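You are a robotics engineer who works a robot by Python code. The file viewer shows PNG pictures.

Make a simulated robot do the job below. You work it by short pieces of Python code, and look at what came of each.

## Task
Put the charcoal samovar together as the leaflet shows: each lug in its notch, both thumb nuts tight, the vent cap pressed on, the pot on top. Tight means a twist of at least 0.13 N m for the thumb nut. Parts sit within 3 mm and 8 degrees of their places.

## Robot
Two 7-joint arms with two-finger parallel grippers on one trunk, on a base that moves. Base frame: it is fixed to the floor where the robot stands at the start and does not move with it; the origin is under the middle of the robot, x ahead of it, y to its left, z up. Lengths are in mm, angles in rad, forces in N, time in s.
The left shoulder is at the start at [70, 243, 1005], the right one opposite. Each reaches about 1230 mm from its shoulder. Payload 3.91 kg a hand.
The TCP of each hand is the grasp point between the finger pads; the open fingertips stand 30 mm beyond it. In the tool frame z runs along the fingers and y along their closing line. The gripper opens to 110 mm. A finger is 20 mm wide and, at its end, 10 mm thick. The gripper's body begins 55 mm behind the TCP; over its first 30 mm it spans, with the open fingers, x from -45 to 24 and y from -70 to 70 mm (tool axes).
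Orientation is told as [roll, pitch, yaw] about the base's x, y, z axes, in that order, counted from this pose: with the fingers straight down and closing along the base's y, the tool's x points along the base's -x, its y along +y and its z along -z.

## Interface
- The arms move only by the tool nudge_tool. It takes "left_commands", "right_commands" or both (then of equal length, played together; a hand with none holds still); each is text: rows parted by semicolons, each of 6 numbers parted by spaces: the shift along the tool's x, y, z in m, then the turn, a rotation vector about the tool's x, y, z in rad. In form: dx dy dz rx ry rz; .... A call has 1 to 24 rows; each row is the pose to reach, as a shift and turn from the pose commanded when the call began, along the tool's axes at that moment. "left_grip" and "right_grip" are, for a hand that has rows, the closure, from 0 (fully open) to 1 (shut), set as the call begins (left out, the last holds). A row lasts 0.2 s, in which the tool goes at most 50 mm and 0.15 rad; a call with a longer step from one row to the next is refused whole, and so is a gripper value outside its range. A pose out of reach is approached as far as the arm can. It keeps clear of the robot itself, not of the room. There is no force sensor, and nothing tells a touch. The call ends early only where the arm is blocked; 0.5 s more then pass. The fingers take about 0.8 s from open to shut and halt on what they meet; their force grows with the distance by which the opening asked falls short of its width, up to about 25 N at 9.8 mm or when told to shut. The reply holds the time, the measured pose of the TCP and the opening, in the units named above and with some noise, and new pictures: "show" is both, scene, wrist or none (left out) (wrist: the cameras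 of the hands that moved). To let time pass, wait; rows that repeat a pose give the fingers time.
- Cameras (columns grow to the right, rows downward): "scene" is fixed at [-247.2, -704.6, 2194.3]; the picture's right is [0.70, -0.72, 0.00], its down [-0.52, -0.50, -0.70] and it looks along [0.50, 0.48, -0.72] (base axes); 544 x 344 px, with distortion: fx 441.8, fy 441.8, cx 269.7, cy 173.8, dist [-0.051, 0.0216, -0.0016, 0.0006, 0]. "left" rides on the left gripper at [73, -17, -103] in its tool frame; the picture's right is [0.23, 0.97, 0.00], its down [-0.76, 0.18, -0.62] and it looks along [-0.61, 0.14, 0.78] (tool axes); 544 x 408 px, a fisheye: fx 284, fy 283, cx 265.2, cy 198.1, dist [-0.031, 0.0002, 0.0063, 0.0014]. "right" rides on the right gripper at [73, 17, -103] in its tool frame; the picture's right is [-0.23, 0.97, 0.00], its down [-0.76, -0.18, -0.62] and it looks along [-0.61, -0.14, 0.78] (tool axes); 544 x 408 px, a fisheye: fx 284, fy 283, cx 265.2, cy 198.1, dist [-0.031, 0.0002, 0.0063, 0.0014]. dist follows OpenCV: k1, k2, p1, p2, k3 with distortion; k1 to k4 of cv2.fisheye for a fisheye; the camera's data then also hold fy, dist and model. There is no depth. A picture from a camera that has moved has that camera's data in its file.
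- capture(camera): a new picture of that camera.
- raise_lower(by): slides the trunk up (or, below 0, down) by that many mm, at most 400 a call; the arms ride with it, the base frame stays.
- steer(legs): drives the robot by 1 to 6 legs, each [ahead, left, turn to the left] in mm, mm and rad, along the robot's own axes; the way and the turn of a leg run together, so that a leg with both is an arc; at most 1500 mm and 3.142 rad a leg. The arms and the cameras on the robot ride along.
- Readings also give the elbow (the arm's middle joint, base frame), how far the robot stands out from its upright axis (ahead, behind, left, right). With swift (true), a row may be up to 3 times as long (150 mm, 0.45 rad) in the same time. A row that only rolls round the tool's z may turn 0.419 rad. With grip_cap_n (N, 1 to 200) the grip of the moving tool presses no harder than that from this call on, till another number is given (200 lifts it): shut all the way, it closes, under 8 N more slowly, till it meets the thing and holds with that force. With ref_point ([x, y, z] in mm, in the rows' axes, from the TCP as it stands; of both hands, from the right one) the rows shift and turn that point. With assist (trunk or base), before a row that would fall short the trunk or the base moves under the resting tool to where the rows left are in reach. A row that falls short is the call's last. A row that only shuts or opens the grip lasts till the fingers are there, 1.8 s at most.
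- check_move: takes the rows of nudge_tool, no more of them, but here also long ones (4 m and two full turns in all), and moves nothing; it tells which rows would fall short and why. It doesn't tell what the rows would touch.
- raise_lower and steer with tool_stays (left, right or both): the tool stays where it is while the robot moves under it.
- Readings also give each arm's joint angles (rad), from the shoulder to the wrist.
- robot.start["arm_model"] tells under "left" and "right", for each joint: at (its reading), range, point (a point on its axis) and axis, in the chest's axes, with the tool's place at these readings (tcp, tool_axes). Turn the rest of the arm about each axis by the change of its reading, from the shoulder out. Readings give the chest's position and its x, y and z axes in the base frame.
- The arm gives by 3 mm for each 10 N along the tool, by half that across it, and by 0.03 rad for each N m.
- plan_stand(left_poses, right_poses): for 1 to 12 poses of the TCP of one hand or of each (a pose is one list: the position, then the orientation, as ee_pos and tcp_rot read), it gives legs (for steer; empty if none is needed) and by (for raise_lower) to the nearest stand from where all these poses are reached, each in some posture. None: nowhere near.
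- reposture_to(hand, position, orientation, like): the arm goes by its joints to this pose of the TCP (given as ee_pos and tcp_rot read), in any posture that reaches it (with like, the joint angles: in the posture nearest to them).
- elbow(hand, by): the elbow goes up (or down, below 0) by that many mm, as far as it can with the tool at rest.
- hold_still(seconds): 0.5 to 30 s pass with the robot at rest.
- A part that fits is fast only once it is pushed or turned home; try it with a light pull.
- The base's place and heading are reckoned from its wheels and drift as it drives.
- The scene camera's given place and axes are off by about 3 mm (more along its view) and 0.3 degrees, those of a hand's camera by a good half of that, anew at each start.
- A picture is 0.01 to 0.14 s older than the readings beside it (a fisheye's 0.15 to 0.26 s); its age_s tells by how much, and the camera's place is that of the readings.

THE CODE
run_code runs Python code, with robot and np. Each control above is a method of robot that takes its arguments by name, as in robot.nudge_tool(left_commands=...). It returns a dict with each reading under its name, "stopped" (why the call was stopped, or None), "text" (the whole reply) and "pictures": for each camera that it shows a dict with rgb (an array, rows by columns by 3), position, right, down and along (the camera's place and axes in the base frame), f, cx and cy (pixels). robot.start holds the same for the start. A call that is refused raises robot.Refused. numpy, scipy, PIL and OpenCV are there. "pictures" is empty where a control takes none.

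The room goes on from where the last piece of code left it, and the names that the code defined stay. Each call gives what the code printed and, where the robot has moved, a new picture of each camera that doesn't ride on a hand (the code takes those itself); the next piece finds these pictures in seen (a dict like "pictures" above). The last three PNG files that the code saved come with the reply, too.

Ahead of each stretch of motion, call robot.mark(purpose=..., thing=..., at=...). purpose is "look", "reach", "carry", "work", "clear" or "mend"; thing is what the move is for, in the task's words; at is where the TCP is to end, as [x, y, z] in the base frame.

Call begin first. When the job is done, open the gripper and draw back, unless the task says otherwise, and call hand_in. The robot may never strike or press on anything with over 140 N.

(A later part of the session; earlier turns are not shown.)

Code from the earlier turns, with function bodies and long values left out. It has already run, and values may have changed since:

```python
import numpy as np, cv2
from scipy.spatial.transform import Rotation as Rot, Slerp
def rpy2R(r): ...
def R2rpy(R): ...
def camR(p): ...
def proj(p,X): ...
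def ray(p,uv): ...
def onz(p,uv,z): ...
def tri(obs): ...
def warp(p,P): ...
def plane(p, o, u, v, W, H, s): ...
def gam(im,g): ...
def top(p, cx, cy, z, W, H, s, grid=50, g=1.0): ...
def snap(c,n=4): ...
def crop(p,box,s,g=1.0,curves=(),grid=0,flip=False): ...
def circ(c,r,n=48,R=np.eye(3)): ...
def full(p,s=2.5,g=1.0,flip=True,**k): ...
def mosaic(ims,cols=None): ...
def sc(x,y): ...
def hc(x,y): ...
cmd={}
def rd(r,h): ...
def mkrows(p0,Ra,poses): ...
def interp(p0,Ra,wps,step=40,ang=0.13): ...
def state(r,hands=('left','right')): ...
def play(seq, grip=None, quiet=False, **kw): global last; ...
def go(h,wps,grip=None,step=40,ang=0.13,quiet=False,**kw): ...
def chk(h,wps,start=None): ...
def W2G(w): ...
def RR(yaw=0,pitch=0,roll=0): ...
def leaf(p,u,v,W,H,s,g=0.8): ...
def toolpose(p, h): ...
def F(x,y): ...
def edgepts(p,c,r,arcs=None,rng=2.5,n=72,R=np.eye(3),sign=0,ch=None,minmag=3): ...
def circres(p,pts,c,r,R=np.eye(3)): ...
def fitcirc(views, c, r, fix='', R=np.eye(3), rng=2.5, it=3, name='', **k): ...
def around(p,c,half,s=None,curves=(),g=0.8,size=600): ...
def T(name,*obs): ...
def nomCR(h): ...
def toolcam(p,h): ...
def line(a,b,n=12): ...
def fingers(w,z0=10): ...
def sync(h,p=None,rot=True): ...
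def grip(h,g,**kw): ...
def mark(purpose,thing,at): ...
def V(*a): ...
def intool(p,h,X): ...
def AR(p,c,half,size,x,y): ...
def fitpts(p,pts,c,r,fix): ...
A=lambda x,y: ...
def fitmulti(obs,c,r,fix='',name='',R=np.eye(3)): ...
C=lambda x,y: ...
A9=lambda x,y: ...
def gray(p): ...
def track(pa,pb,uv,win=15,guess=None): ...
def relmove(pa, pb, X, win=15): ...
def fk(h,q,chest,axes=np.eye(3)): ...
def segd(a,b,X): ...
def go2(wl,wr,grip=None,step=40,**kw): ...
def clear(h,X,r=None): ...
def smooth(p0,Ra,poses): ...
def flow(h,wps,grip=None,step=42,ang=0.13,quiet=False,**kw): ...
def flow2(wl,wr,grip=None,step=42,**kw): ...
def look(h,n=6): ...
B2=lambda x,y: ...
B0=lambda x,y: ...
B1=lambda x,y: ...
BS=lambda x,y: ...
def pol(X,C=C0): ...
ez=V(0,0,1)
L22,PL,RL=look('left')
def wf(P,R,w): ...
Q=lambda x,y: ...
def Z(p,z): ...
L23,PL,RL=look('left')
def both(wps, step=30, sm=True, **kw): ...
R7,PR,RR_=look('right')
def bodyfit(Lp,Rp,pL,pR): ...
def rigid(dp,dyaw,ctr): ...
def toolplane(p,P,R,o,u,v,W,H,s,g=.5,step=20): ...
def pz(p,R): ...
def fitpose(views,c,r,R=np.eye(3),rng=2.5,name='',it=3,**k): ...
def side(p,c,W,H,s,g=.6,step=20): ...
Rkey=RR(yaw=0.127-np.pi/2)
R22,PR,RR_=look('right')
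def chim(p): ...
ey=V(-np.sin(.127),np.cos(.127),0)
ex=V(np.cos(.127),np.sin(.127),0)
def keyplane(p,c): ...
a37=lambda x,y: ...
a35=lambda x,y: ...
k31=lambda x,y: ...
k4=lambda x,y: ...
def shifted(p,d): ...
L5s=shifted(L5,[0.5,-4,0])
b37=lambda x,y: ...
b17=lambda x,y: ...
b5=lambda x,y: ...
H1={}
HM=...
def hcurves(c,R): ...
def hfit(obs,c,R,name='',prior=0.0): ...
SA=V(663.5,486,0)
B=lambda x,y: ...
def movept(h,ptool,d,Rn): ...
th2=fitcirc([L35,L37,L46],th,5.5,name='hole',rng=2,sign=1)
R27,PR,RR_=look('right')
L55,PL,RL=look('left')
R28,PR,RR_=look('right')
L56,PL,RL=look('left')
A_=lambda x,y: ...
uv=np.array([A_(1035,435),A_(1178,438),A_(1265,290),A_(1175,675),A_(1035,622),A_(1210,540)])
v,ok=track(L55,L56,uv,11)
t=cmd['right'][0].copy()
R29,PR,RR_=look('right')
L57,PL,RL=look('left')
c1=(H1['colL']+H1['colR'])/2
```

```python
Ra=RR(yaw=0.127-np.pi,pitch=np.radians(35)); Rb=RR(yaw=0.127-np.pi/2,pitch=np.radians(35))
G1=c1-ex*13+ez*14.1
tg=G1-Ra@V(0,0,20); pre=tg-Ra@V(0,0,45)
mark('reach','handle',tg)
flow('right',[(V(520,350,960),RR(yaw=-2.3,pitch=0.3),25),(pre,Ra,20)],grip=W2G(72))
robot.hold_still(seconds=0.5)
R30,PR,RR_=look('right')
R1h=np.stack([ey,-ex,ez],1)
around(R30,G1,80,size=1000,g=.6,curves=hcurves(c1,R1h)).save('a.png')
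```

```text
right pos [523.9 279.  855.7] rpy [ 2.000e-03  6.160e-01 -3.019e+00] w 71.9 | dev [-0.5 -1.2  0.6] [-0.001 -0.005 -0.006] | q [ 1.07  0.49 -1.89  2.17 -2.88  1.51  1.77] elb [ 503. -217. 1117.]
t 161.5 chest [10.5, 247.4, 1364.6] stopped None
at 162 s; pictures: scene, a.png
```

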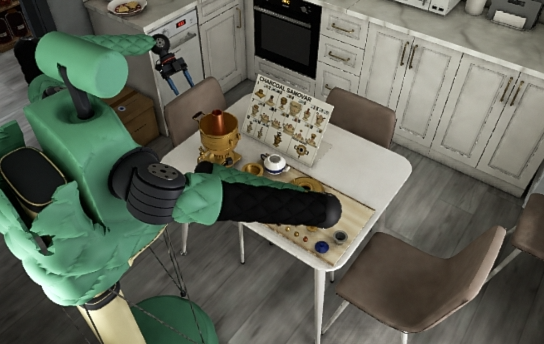

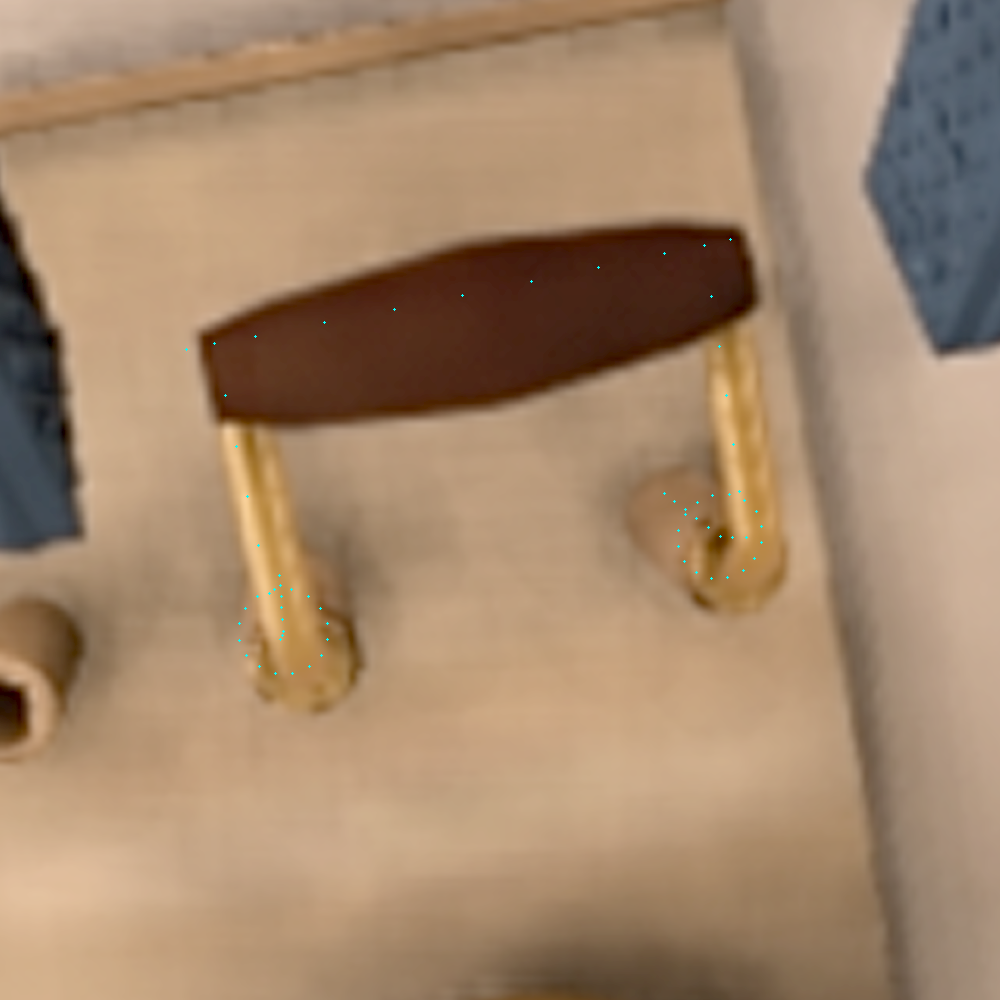

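```python
B=lambda x,y:AR(R30,G1,80,1000,x,y)
c,Rn1=hfit([(R30,'colN',B(303,657)),(R30,'colF',B(737,562)),(R30,'barN',B(209,375)),(R30,'barF',B(749,265))],c1,R1h,prior=60)
Gn=c+Rn1@V(0,13,14.1); ot=intool(R30,'right',Gn); print(ot)
tg=cmd['right'][0]+Ra@V(ot[0],ot[1],ot[2]-20)
flow('right',[(tg-Ra@V(0,0,12),Ra,14),(tg,Ra,6)])
R31,PR,RR_=look('right')
around(R31,Gn,95,size=1000,g=.6,curves=hcurves(c,Rn1)).save('a.png')
```

```text
[577.2 288.5 787.9] drot [-0.001 -0.005 -0.001] res [ 0.1  0.2 -0.1  0.3  0.2 -0.2 -0.1 -0.2]
[ 3.27988408 -2.46529792 66.79269901]
right pos [553.5 286.2 818.9] rpy [ 0.004  0.613 -3.016] w 71.9 | dev [ 0.2 -0.2  0.3] [-0.003 -0.003 -0.004] | q [ 1.08  0.46 -1.92  2.07 -2.88  1.43  1.78] elb [ 509. -208. 1119.]
t 163.5 chest [10.7, 247.5, 1364.4] stopped None
at 164 s; pictures: scene, a.png
```

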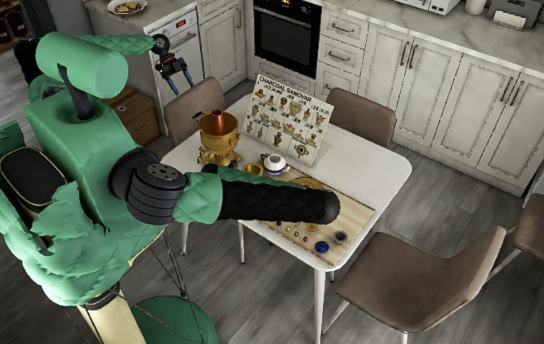

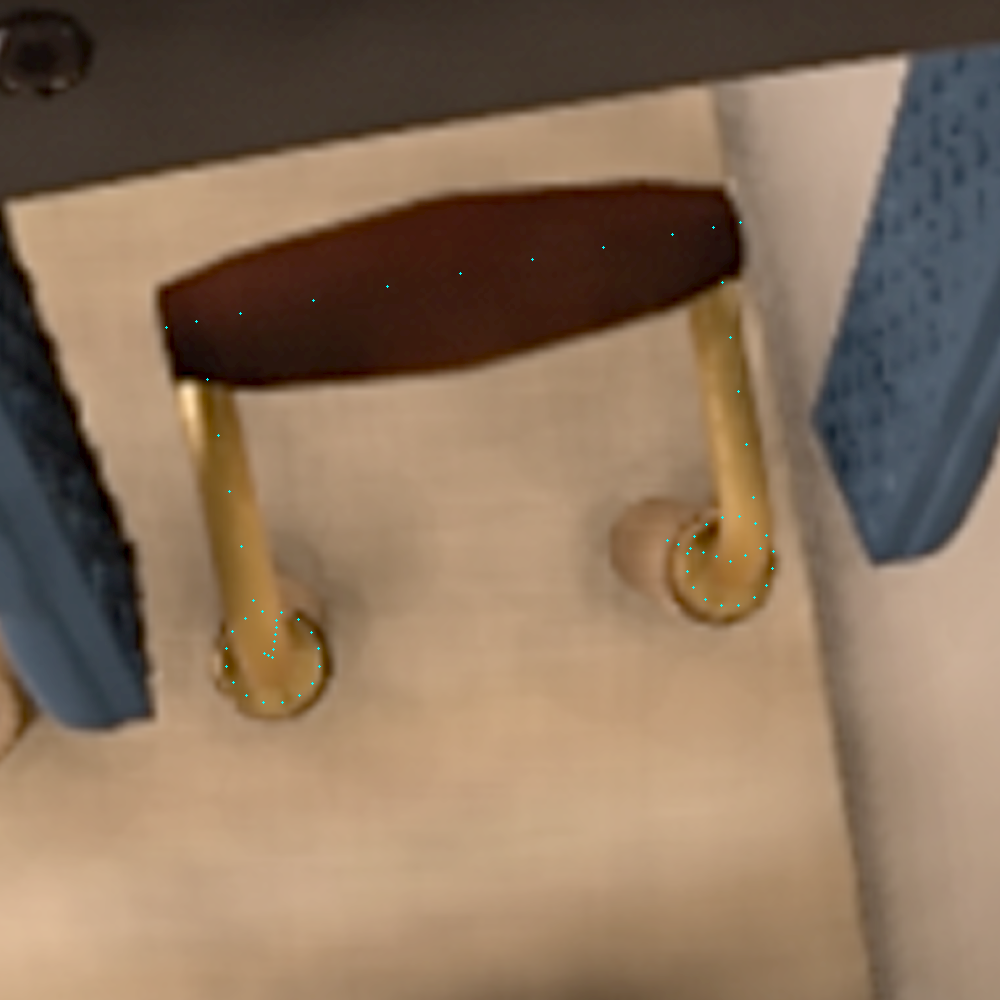

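```python
grip('right',1)
t=cmd['right'][0].copy()
mark('carry','handle',SA-ey*107+ez*975)
flow('right',[(t+[0,0,32],Ra,6),(t+[-3,0,70],Ra,18)])
R32,PR,RR_=look('right')
cin=intool(R31,'right',c); Rin=toolpose(R31,'right')[1].T@Rn1
around(toolcam(R32,'right'),V(0,0,25),85,size=1000,g=.6,curves=hcurves(cin,Rin)).save('a.png')
```

```text
right pos [553.  285.7 818.7] rpy [ 0.005  0.611 -3.015] w 54.6 | dev [-0.3 -0.7  0.1] [-0.004 -0.001 -0.003] | q [ 1.08  0.46 -1.92  2.07 -2.87  1.43  1.78] elb [ 509. -208. 1119.]
t 164.6 chest [10.5, 247.5, 1364.4] stopped None
right pos [549.7 285.3 889.4] rpy [ 3.000e-03  6.140e-01 -3.018e+00] w 54.6 | dev [-0.6 -1.1  0.8] [-0.002 -0.003 -0.005] | q [ 1.15  0.48 -1.88  2.17 -2.79  1.5   1.77] elb [ 522. -213. 1155.]
t 167.2 chest [10.7, 246.4, 1365.6] stopped None
at 167 s; pictures: scene, a.png
```

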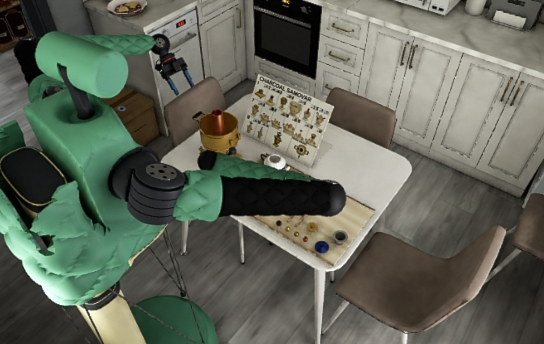

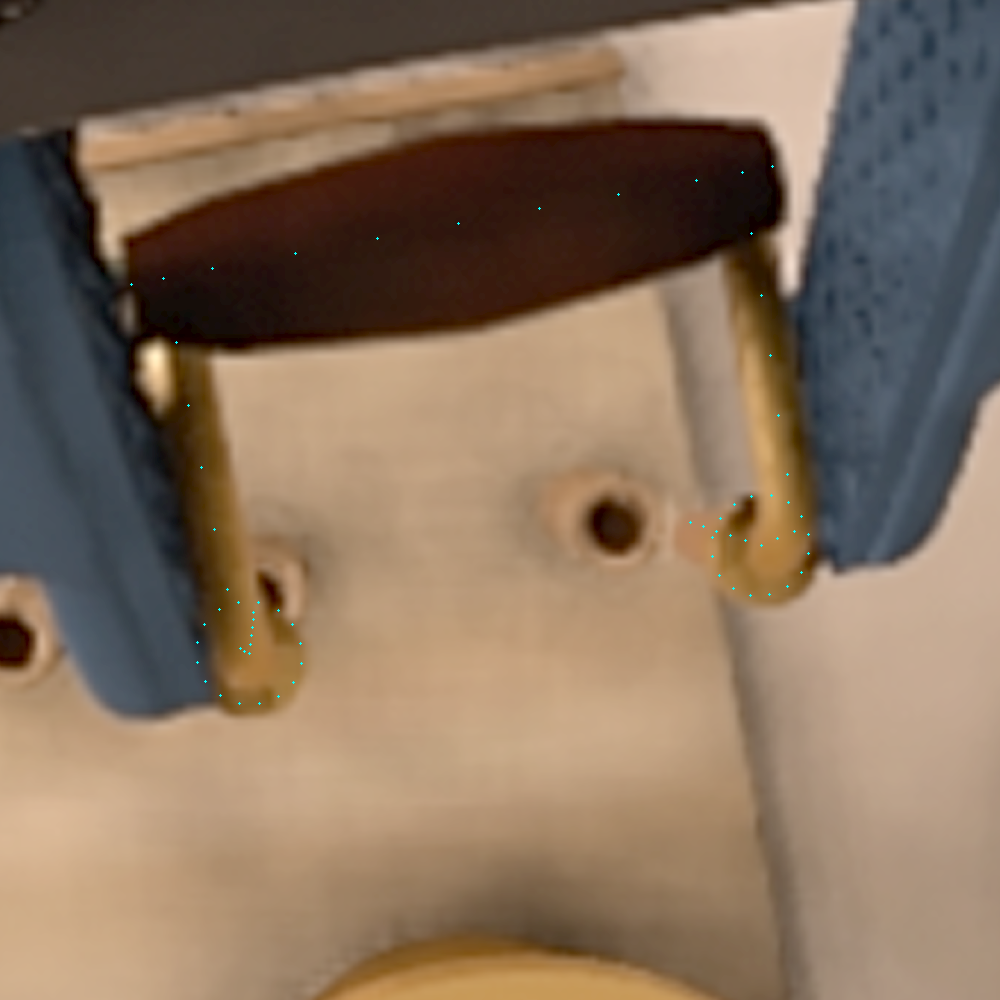

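```python
q=toolcam(R32,'right'); B=lambda x,y:AR(q,V(0,0,25),85,1000,x,y)
cin,Rin=hfit([(q,'colN',B(251,662)),(q,'colF',B(765,551)),(q,'tipF',B(690,535)),(q,'barN',B(131,288)),(q,'barF',B(776,172))],cin,Rin,prior=20)
Wr=np.stack([-ex,-ey,ez],1)
print('resid rot',Rot.from_matrix(Rb@Rin@Wr.T).as_rotvec())
Rb2=Rot.from_rotvec(-0.7*Rot.from_matrix(Rb@Rin@Wr.T).as_rotvec()).as_matrix()@Rb
SR=V(663.5,484.3,0); tipin=cin+Rin@V(0,0,-28.5)
hov=SR-ey*94+ez*957-Rb2@tipin; print(hov)
flow('right',[(V(590,290,1000),RR(yaw=-2.4,pitch=np.radians(35)),25),(V(675,335,1030),Rb2,22),(hov,Rb2,12)])
robot.hold_still(seconds=0.5)
R33,PR,RR_=look('right')
so=[SR-ey*94+ex*s*25+ez*942 for s in(-1,1)]
around(R33,PR+RR_@V(0,0,35),95,size=1100,g=.6,curves=hcurves(PR+RR_@cin,RR_@Rin)+[circ(s,6.3,24) for s in so]+[circ(Z(SR,972),86.3,200)]).save('a.png')
```

```text
[ 4.3 -0.2 38.8] drot [-0.009  0.015 -0.006] res [ 0.2 -0.1  0.2 -0.4 -0.2  0.3 -0.3 -0.   0.1  0.2]
resid rot [ 0.01510369 -0.00850938  0.00497247]
[ 678.91125258  365.69099269 1015.04469521]
right pos [ 678.6  362.7 1015.9] rpy [-0.011  0.603 -1.452] w 54.6 | dev [-0.3 -3.   0.9] [0.002 0.002 0.002] | q [ 1.65  0.42 -2.04  1.84 -1.33  0.57 -0.48] elb [ 579. -191. 1392.]
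t 171.2 chest [11.9, 247.7, 1368.7] stopped None
at 172 s; pictures: scene, a.png
```

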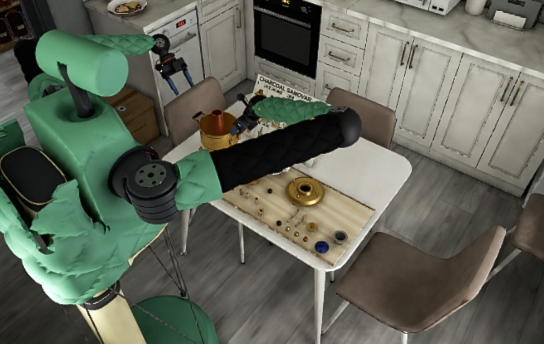

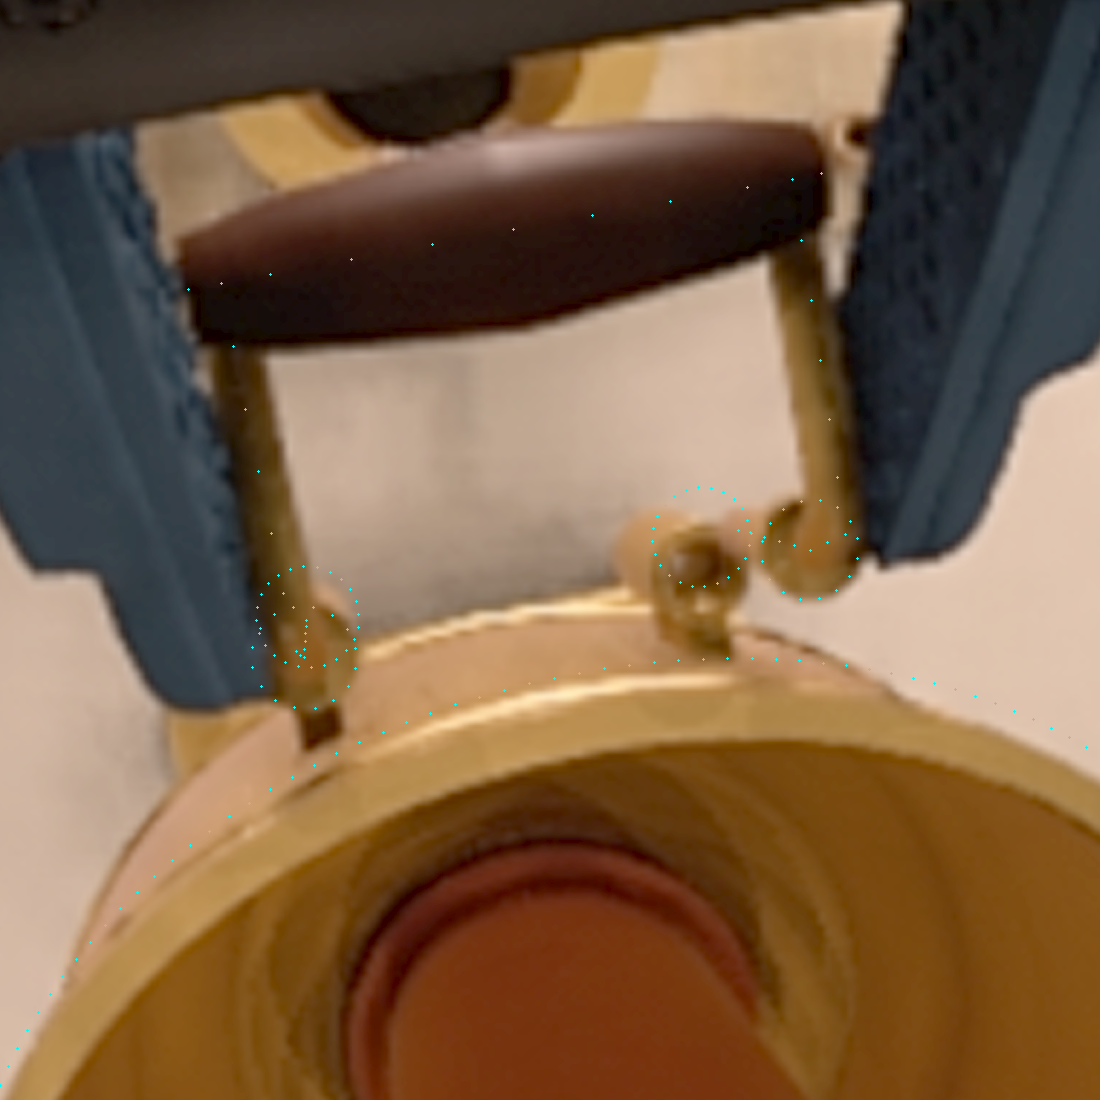

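```python
B=lambda x,y:AR(R33,PR+RR_@V(0,0,35),95,1100,x,y)
rp=fitcirc([(R33,[(200,340)])],[663.8,487,972],86.3,fix='r',name='rim',rng=3)
sf=onz(R33,B(697,562),rp[0][2]-31); print(sf,pol(sf,rp[0]), np.arctan2(-94,-25)+0.127)
tp=[PR+RR_@(cin+Rin@HM['tip'+s]) for s in 'NF']; print(np.round(tp,1))
d=sf+[0,0,5]-tp[1]; print(d)
t=cmd['right'][0]+d
go('right',[(t,Rb2,4),(t,Rb2)])
R34,PR,RR_=look('right',8)
so=[sf+ex*50,sf]; tp=[PR+RR_@(cin+Rin@HM['tip'+s]) for s in 'NF']; print(np.round(tp,1),np.round(so,1))
cv=[circ(s,6.3,24) for s in so]+tp
mosaic([around(R34,so[0],22,size=600,g=.5,curves=cv),around(R34,so[1],22,size=600,g=.5,curves=cv),around(R34,so[0],22,size=600,g=.5),around(R34,so[1],22,size=600,g=.5)],2).save('a.png')
```

```text
rim c [663.9 486.3 972.5] r 86.3 n [27] res 0.78
[651.26070247 391.09019919 941.54682176] (np.float64(96.1), np.float64(-1.703), np.float64(941.5)) -1.7037364669834247
[[700.  392.3 958.8]
 [650.1 385.8 958.8]]
[  1.21029235   5.30440418 -12.26425238]
right pos [ 679.5  369.5 1004.5] rpy [-0.011  0.603 -1.452] w 54.6 | dev [-0.6 -1.5  1.7] [0.002 0.002 0.002] | q [ 1.63  0.41 -2.04  1.83 -1.34  0.56 -0.47] elb [ 582. -181. 1383.]
t 173.9 chest [11.9, 248.0, 1368.7] stopped None
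[[701.1 397.8 946.7]
 [651.1 391.4 946.6]] [[700.9 397.4 941.5]
 [651.3 391.1 941.5]]
at 174 s; pictures: scene, a.png
```

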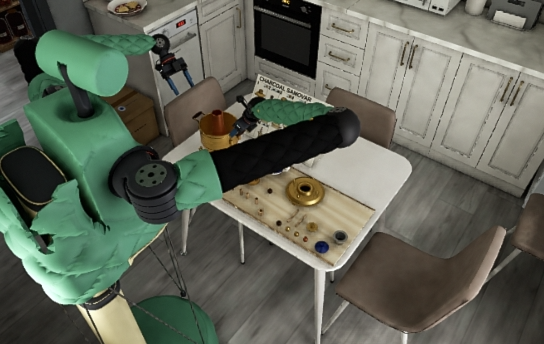

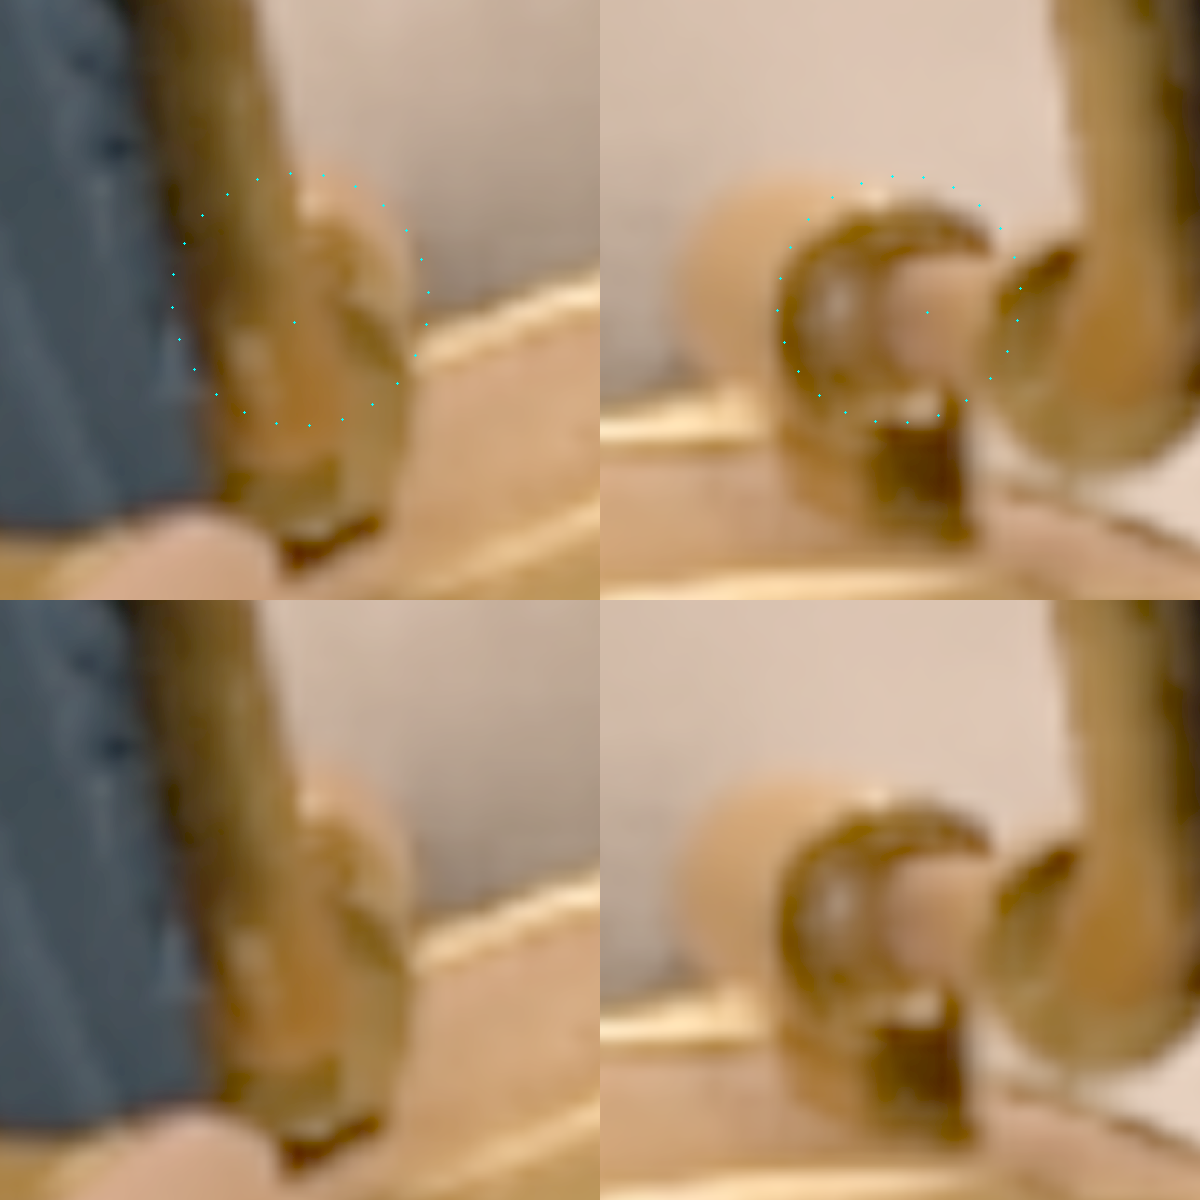

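```python
t=cmd['right'][0]+ey*0.3
r=go('right',[(t-[0,0,17],Rb2,3)])
R35,PR,RR_=look('right',4); print(PR+RR_@cin)
around(toolcam(R35,'right'),V(0,0,25),85,size=800,g=.6,curves=hcurves(cin,Rin)).save('a.png')
```

```text
right pos [679.2 369.6 987.7] rpy [-0.009  0.606 -1.453] w 54.6 | dev [-0.9 -1.7  1.9] [ 0.005  0.001 -0.001] | q [ 1.61  0.4  -2.05  1.82 -1.36  0.54 -0.48] elb [ 583. -178. 1377.]
t 175.5 chest [12.0, 248.1, 1368.7] stopped None
[676.12745175 394.45115488 956.30360638]
at 175 s; pictures: scene, a.png
```

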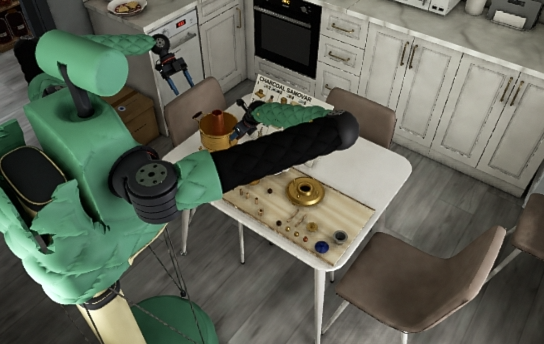

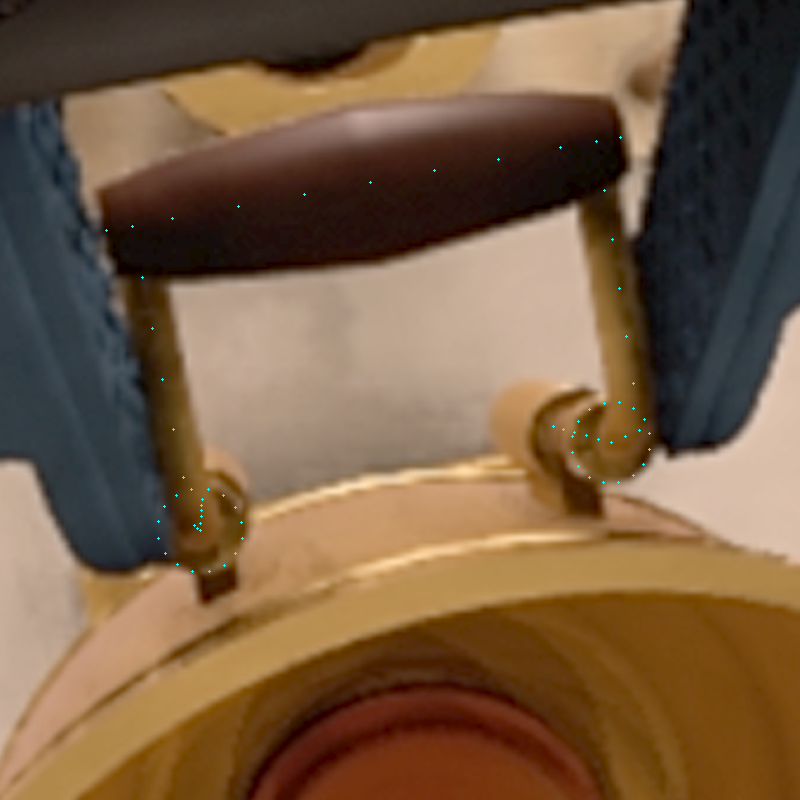

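```python
r=go('right',[(t-[0,0,32.3],Rb2,3),(t-[0,0,32.3],Rb2)])
R36,PR,RR_=look('right',4); print(PR+RR_@cin)
mark('clear','handle',t+[0,-40,30])
play({'right':[cmd['right']]*3},{'right':W2G(72)})
R37,PR,RR_=look('right',4)
mosaic([around(toolcam(p,'right'),V(0,0,25),80,size=750,g=.6) for p in (R36,R37)]).save('a.png')
```

```text
right pos [680.7 369.8 973.7] rpy [-0.002  0.607 -1.447] w 54.6 | dev [ 0.6 -1.5  3.2] [ 0.007 -0.005  0.001] | q [ 1.59  0.4  -2.05  1.8  -1.37  0.53 -0.48] elb [ 584. -178. 1365.]
t 176.9 chest [11.0, 247.3, 1368.9] stopped None
[676.15799194 393.25483687 944.90794431]
right pos [678.1 369.6 971.8] rpy [-0.012  0.601 -1.454] w 71.5 | dev [-2.  -1.7  1.3] [-0.     0.003  0.   ] | q [ 1.59  0.4  -2.06  1.8  -1.37  0.54 -0.48] elb [ 582. -175. 1364.]
t 178.1 chest [11.4, 247.7, 1367.5] stopped None
at 178 s; pictures: scene, a.png
```

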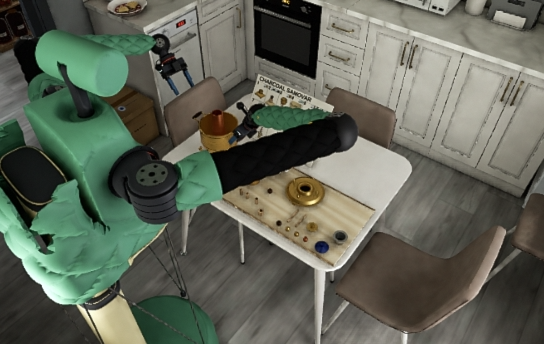

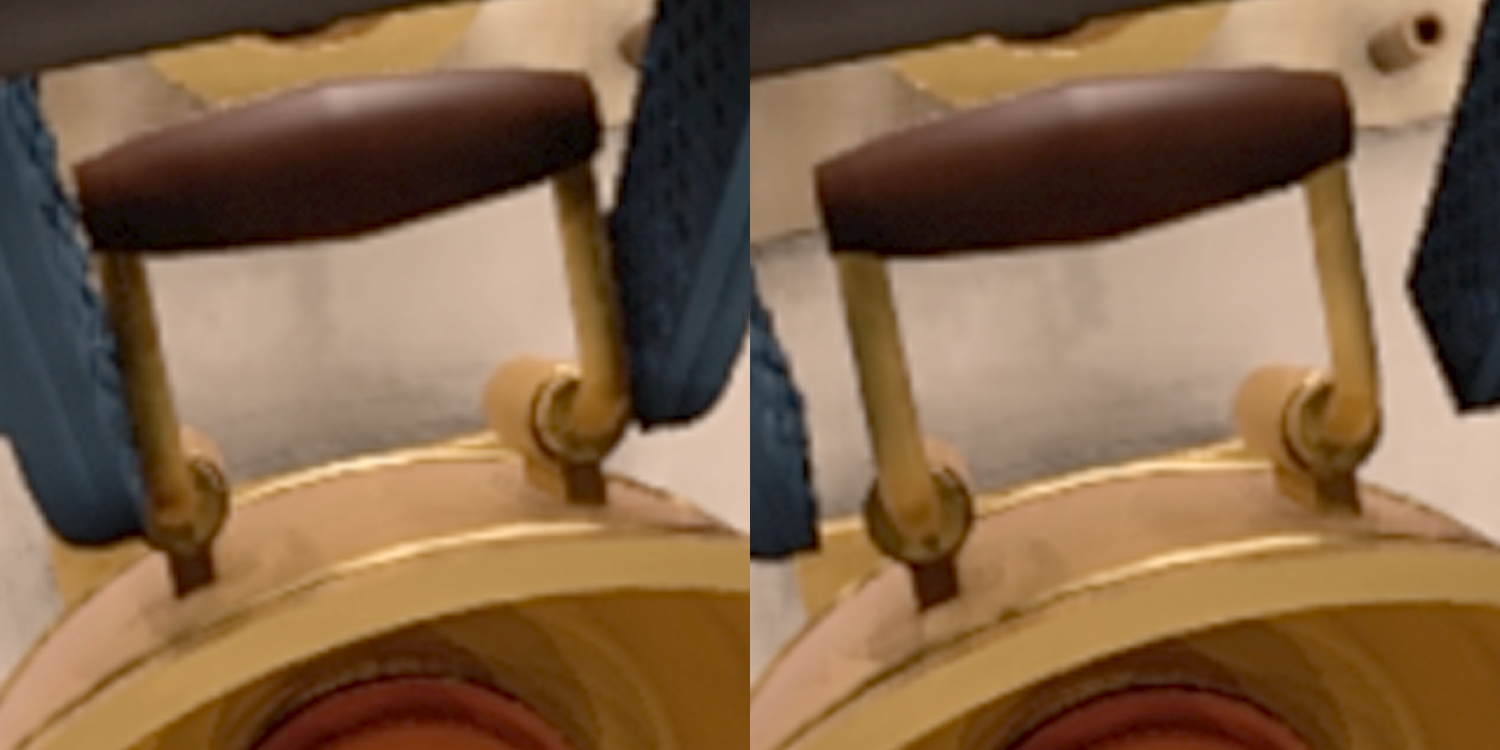

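```python
lc0=V(765,74,790)
ims=[around(p,lc0-[0,0,15],h_,size=750,g=.7) for p,h_ in ((L22,80),(L23,95),(R22,85),(R7,50))]
mosaic(ims,2).save('a.png')
```

```text
at 178 s; pictures: a.png
```

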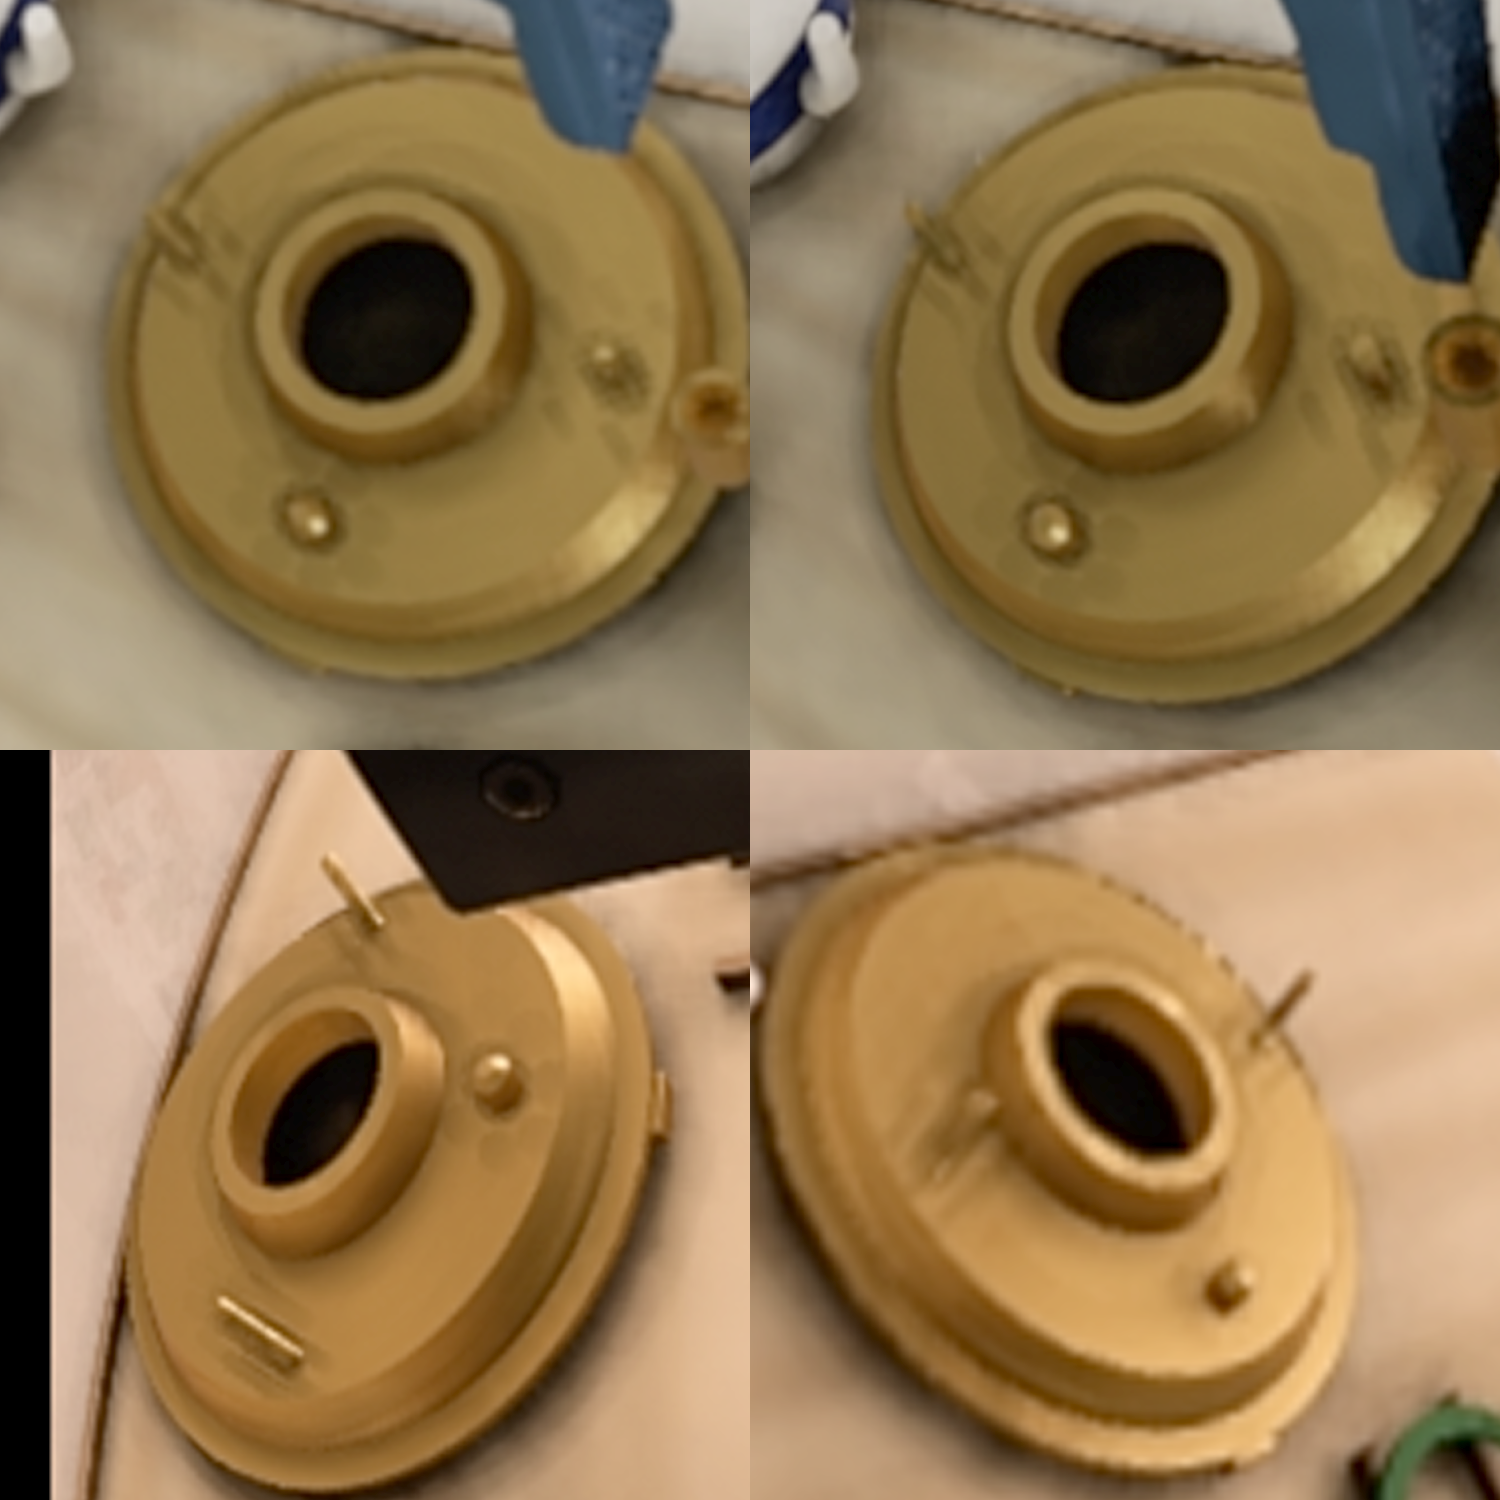

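```python
cc=lc0-[0,0,15]
p1=shifted(L22,[0.5,-4,0]);p2=shifted(L23,[0.5,-4,0]);p3=R22;p4=shifted(R7,[1.5,-4,0])
a1=lambda x,y:AR(L22,cc,80,750,x,y); a2=lambda x,y:AR(L23,cc,95,750,x-750,y); a3=lambda x,y:AR(R22,cc,85,750,x,y-750); a4=lambda x,y:AR(R7,cc,50,750,x-750,y-750)
co=fitmulti([(p1,[a1(256,320),a1(385,190),a1(502,300),a1(380,434)]),(p2,[a2(1010,320),a2(1140,187),a2(1260,290),a2(1120,435)]),(p3,[a3(212,1130),a3(350,986),a3(405,1050),a3(280,1215)]),(p4,[a4(1018,1020),a4(1100,957),a4(1238,1110),a4(1170,1185)])],lc0,31,name='collar outer')
ci=fitmulti([(p1,[a1(283,320),a1(385,214),a1(475,300),a1(380,404)]),(p2,[a2(1036,320),a2(1140,212),a2(1231,290),a2(1120,406)]),(p3,[a3(231,1130),a3(345,1008),a3(381,1055),a3(280,1187)]),(p4,[a4(1048,1025),a4(1100,982),a4(1214,1110),a4(1165,1155)])],co[0],25,name='collar inner')
lr=fitmulti([(p1,[a1(107,370),a1(420,679),a1(420,48),a1(660,580),a1(200,590)]),(p2,[a2(872,370),a2(1170,702),a2(1200,66),a2(1440,590)]),(p3,[a3(130,1250),a3(320,1490),a3(650,1060),a3(540,1380),a3(400,885)]),(p4,[a4(765,1050),a4(960,846),a4(1358,1270),a4(1150,1472),a4(900,1350)])],Z(co[0],768),82,name='lid rim')
sL=T('studL top',(p1,a1(157,210)),(p2,a2(913,212)),(p3,a3(222,1300)),(p4,a4(988,1103)))
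sR=T('studR top',(p1,a1(604,352)),(p2,a2(1362,350)),(p3,a3(328,860)),(p4,a4(1307,976)))
sLb=T('studL base',(p1,a1(195,258)),(p2,a2(955,268)),(p3,a3(300,1362)),(p4,a4(940,1180)))
sRb=T('studR base',(p2,a2(1382,385)),(p3,a3(378,922)),(p4,a4(1256,1044)))
vt=T('vent top',(p1,a1(308,518)),(p2,a2(1050,524)),(p3,a3(490,1072)),(p4,a4(1238,1280)))
print([pol(X,co[0]) for X in (sL,sR,sLb,sRb,vt)],np.arctan2(-(sL-sR)[0],(sL-sR)[1]))
print('lug',[pol(onz(p3,a3(*u),z),co[0]) for u in [(668,1075),(668,1138)] for z in (764,)],[pol(onz(L5s,F(*u),764),co[0]) for u in [(934,649),(977,654)]])
```

```text
collar outer [778.7  72.2 785.9  31.4] [-0.2 -0.3  0.7  0.1  0.7  0.1 -0.5 -0.5 -2.   0.4  1.9 -0.1  1.5  1.5
 -1.7 -1.7]
collar inner [778.9  72.1 785.9  24.5] [-0.1 -0.5  0.5  0.4  0.6  0.3 -0.4 -0.7 -1.9  0.2  1.9 -0.2  2.2  2.
 -1.8 -1.5]
lid rim [779.5  71.8 761.7  87.9] [-0.   0.7 -0.3  0.4  0.9 -0.3 -0.1  0.8 -2.8 -1.2 -0.   2.7 -0.1 -0.
  2.3  3.3 -1.7 -2.3 -0.8]
studL top [770.2 130.2 801. ] [(0.9, -2.2), (0.7, -0.2), (-2.2, 0.7), (1.2, 3.1)]
studR top [785.4  12.6 801.2] [(-0.0, -1.6), (1.5, 0.7), (-2.1, 0.3), (0.7, 2.0)]
studL base [768.4 131.1 774.9] [(1.2, -2.0), (0.9, -0.4), (-2.2, 2.4), (2.1, 3.1)]
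studR base [784.7  12.7 776. ] [(1.4, -2.8), (-1.5, 0.0), (0.7, 2.3)]
vent top [724.4  64.9 782.2] [(0.3, -1.0), (1.1, -0.5), (-2.4, 0.6), (1.1, 2.3)]
[(np.float64(58.6), np.float64(1.716), np.float64(801.0)), (np.float64(60.0), np.float64(-1.459), np.float64(801.2)), (np.float64(59.8), np.float64(1.744), np.float64(774.9)), (np.float64(59.8), np.float64(-1.47), np.float64(776.0)), (np.float64(54.8), np.float64(-3.007), np.float64(782.2))] 0.1285254655537514
lug [(np.float64(89.6), np.float64(-2.964), np.float64(764.0)), (np.float64(91.1), np.float64(3.137), np.float64(764.0))] [(np.float64(92.9), np.float64(-3.1), np.float64(764.0)), (np.float64(92.2), np.float64(-2.924), np.float64(764.0))]
at 178 s; pictures: none, as the robot has not moved
```

```python
t=cmd['right'][0].copy()
w=[(t-Rb2@V(0,0,48),Rb2,16),(V(740,200,960),RR(yaw=0.127-np.pi/2,pitch=0.25),40),(V(779,73,850),Rkey,30)]
chk('right',w+[(V(779,73,805),Rkey),(V(779,73,1090),Rkey),(V(664,485,1090),Rkey),(V(664,485,1015),Rkey)])
mark('reach','lid',[779,73,805])
flow('right',w,grip=W2G(76))
robot.hold_still(seconds=0.5)
R38,PR,RR_=look('right'); L58,PL,RL=look('left')
full(R38,g=.7,curves=[circ(*co),circ(*ci),circ(*lr,96)]).save('a.png')
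around(L58,[663,486,960],110,size=900,g=.7).save('b.png')
```

```text
every row is in reach
right pos [778.   69.9 851.1] rpy [ 1.000e-03 -1.000e-03 -1.444e+00] w 75.5 | dev [-1.  -3.1  1.1] [-0.001 -0.001 -0.   ] | q [ 1.54  0.59 -2.17  1.62 -1.65  0.95 -0.62] elb [ 540. -273. 1337.]
t 181.6 chest [12.6, 245.2, 1370.2] stopped None
at 182 s; pictures: scene, a.png, b.png
```

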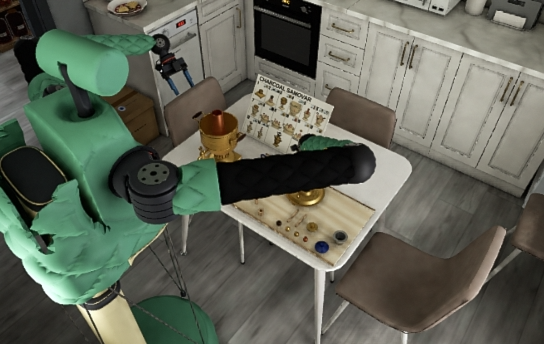

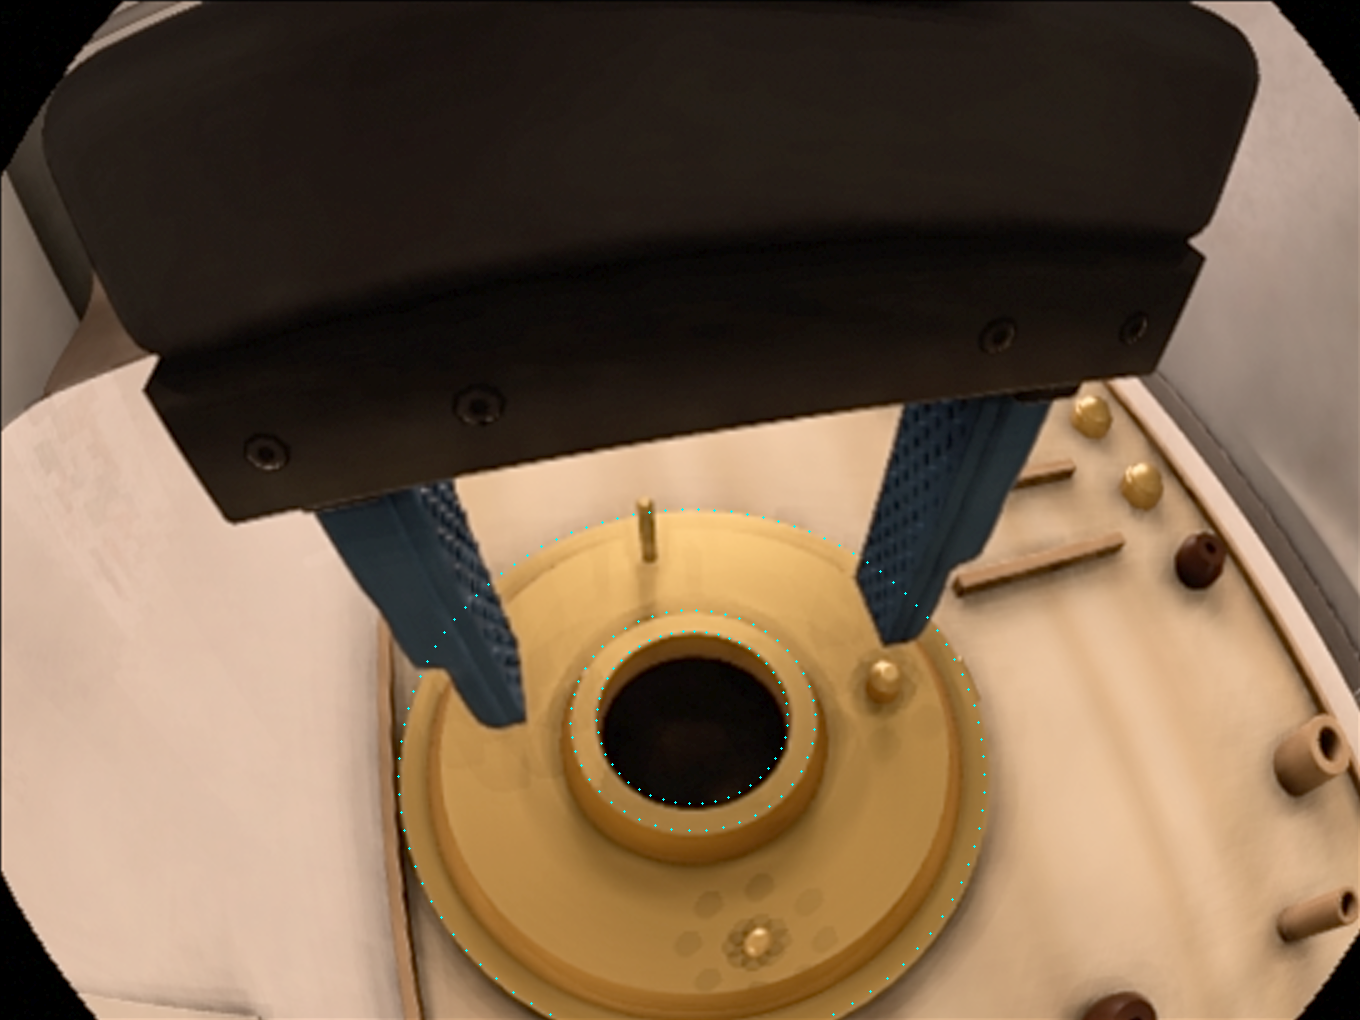

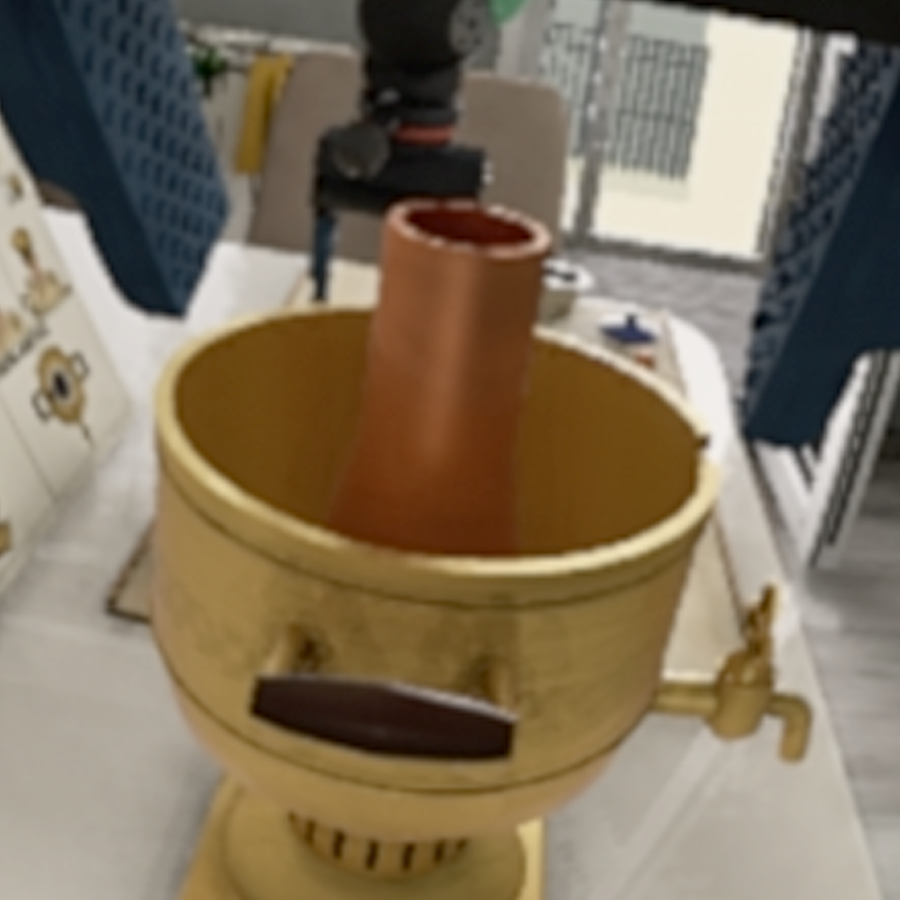

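```python
co1=fitcirc([R38],co[0],31.4,fix='z',name='outer',rng=2.5,sign=-1); ci1=fitcirc([R38],co1[0],24.5,fix='z',name='inner',rng=2.5,sign=1)
cb=fitmulti([(R38,[F(690,864),F(600,832),F(785,830),F(564,760),F(826,750)])],Z(co1[0],774),31.5,'xy','collar base')
lr1=fitcirc([(R38,[(20,70),(150,235),(255,290),(330,20)])],Z(co1[0],762),88,fix='xy',name='rim',rng=2.5)
tp_=fitcirc([(R38,[(20,180)])],Z(co1[0],774),70,fix='xy',name='top flat',rng=4,sign=-1)
ot=intool(R38,'right',co1[0]); print(ot)
t=cmd['right'][0]+Rkey@V(ot[0],ot[1],0)
zt=cmd['right'][0][2]-(PR[2]-cb[0][2])+30+1; print(zt)
flow('right',[(Z(t,zt+16),Rkey,14),(Z(t,zt),Rkey,6)],grip=W2G(71))
R39,PR,RR_=look('right')
co2=fitcirc([(R39,[(30,160),(220,330)])],co1[0],co1[1],fix='r',name='outer',rng=2.5,sign=-1); print(intool(R39,'right',co2[0]))
full(R39,g=.7,curves=[circ(*co2),circ(co2[0]+cb[0]-co1[0],cb[1])]).save('a.png')
```

```text
outer c [778.6  73.3 785.9] r 31.5 n [72] res 0.11
inner c [778.6  73.3 785.9] r 25.0 n [72] res 0.10
collar base [778.6  73.3 771.7  36.3] [ 0.2 -0.9  0.2  0.4 -0.3]
rim c [778.6  73.3 762.4] r 87.9 n [38] res 0.15
top flat c [778.6  73.3 774.1] r 71.0 n [33] res 0.10
[ 3.35917629  1.78356225 65.25626537]
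801.540343980084
right pos [777.8  74.9 807.1] rpy [ 0.002 -0.002 -1.445] w 71.9 | dev [-2.5 -1.7  5.6] [-0.002 -0.002 -0.001] | q [ 1.48  0.56 -2.17  1.56 -1.67  0.92 -0.63] elb [ 543. -260. 1305.]
t 183.8 chest [11.7, 246.4, 1369.6] stopped None
outer c [779.7  72.  785.2] r 31.5 n [46] res 0.11
[-1.70782951 -0.20702978 21.17661413]
at 184 s; pictures: scene, a.png
```

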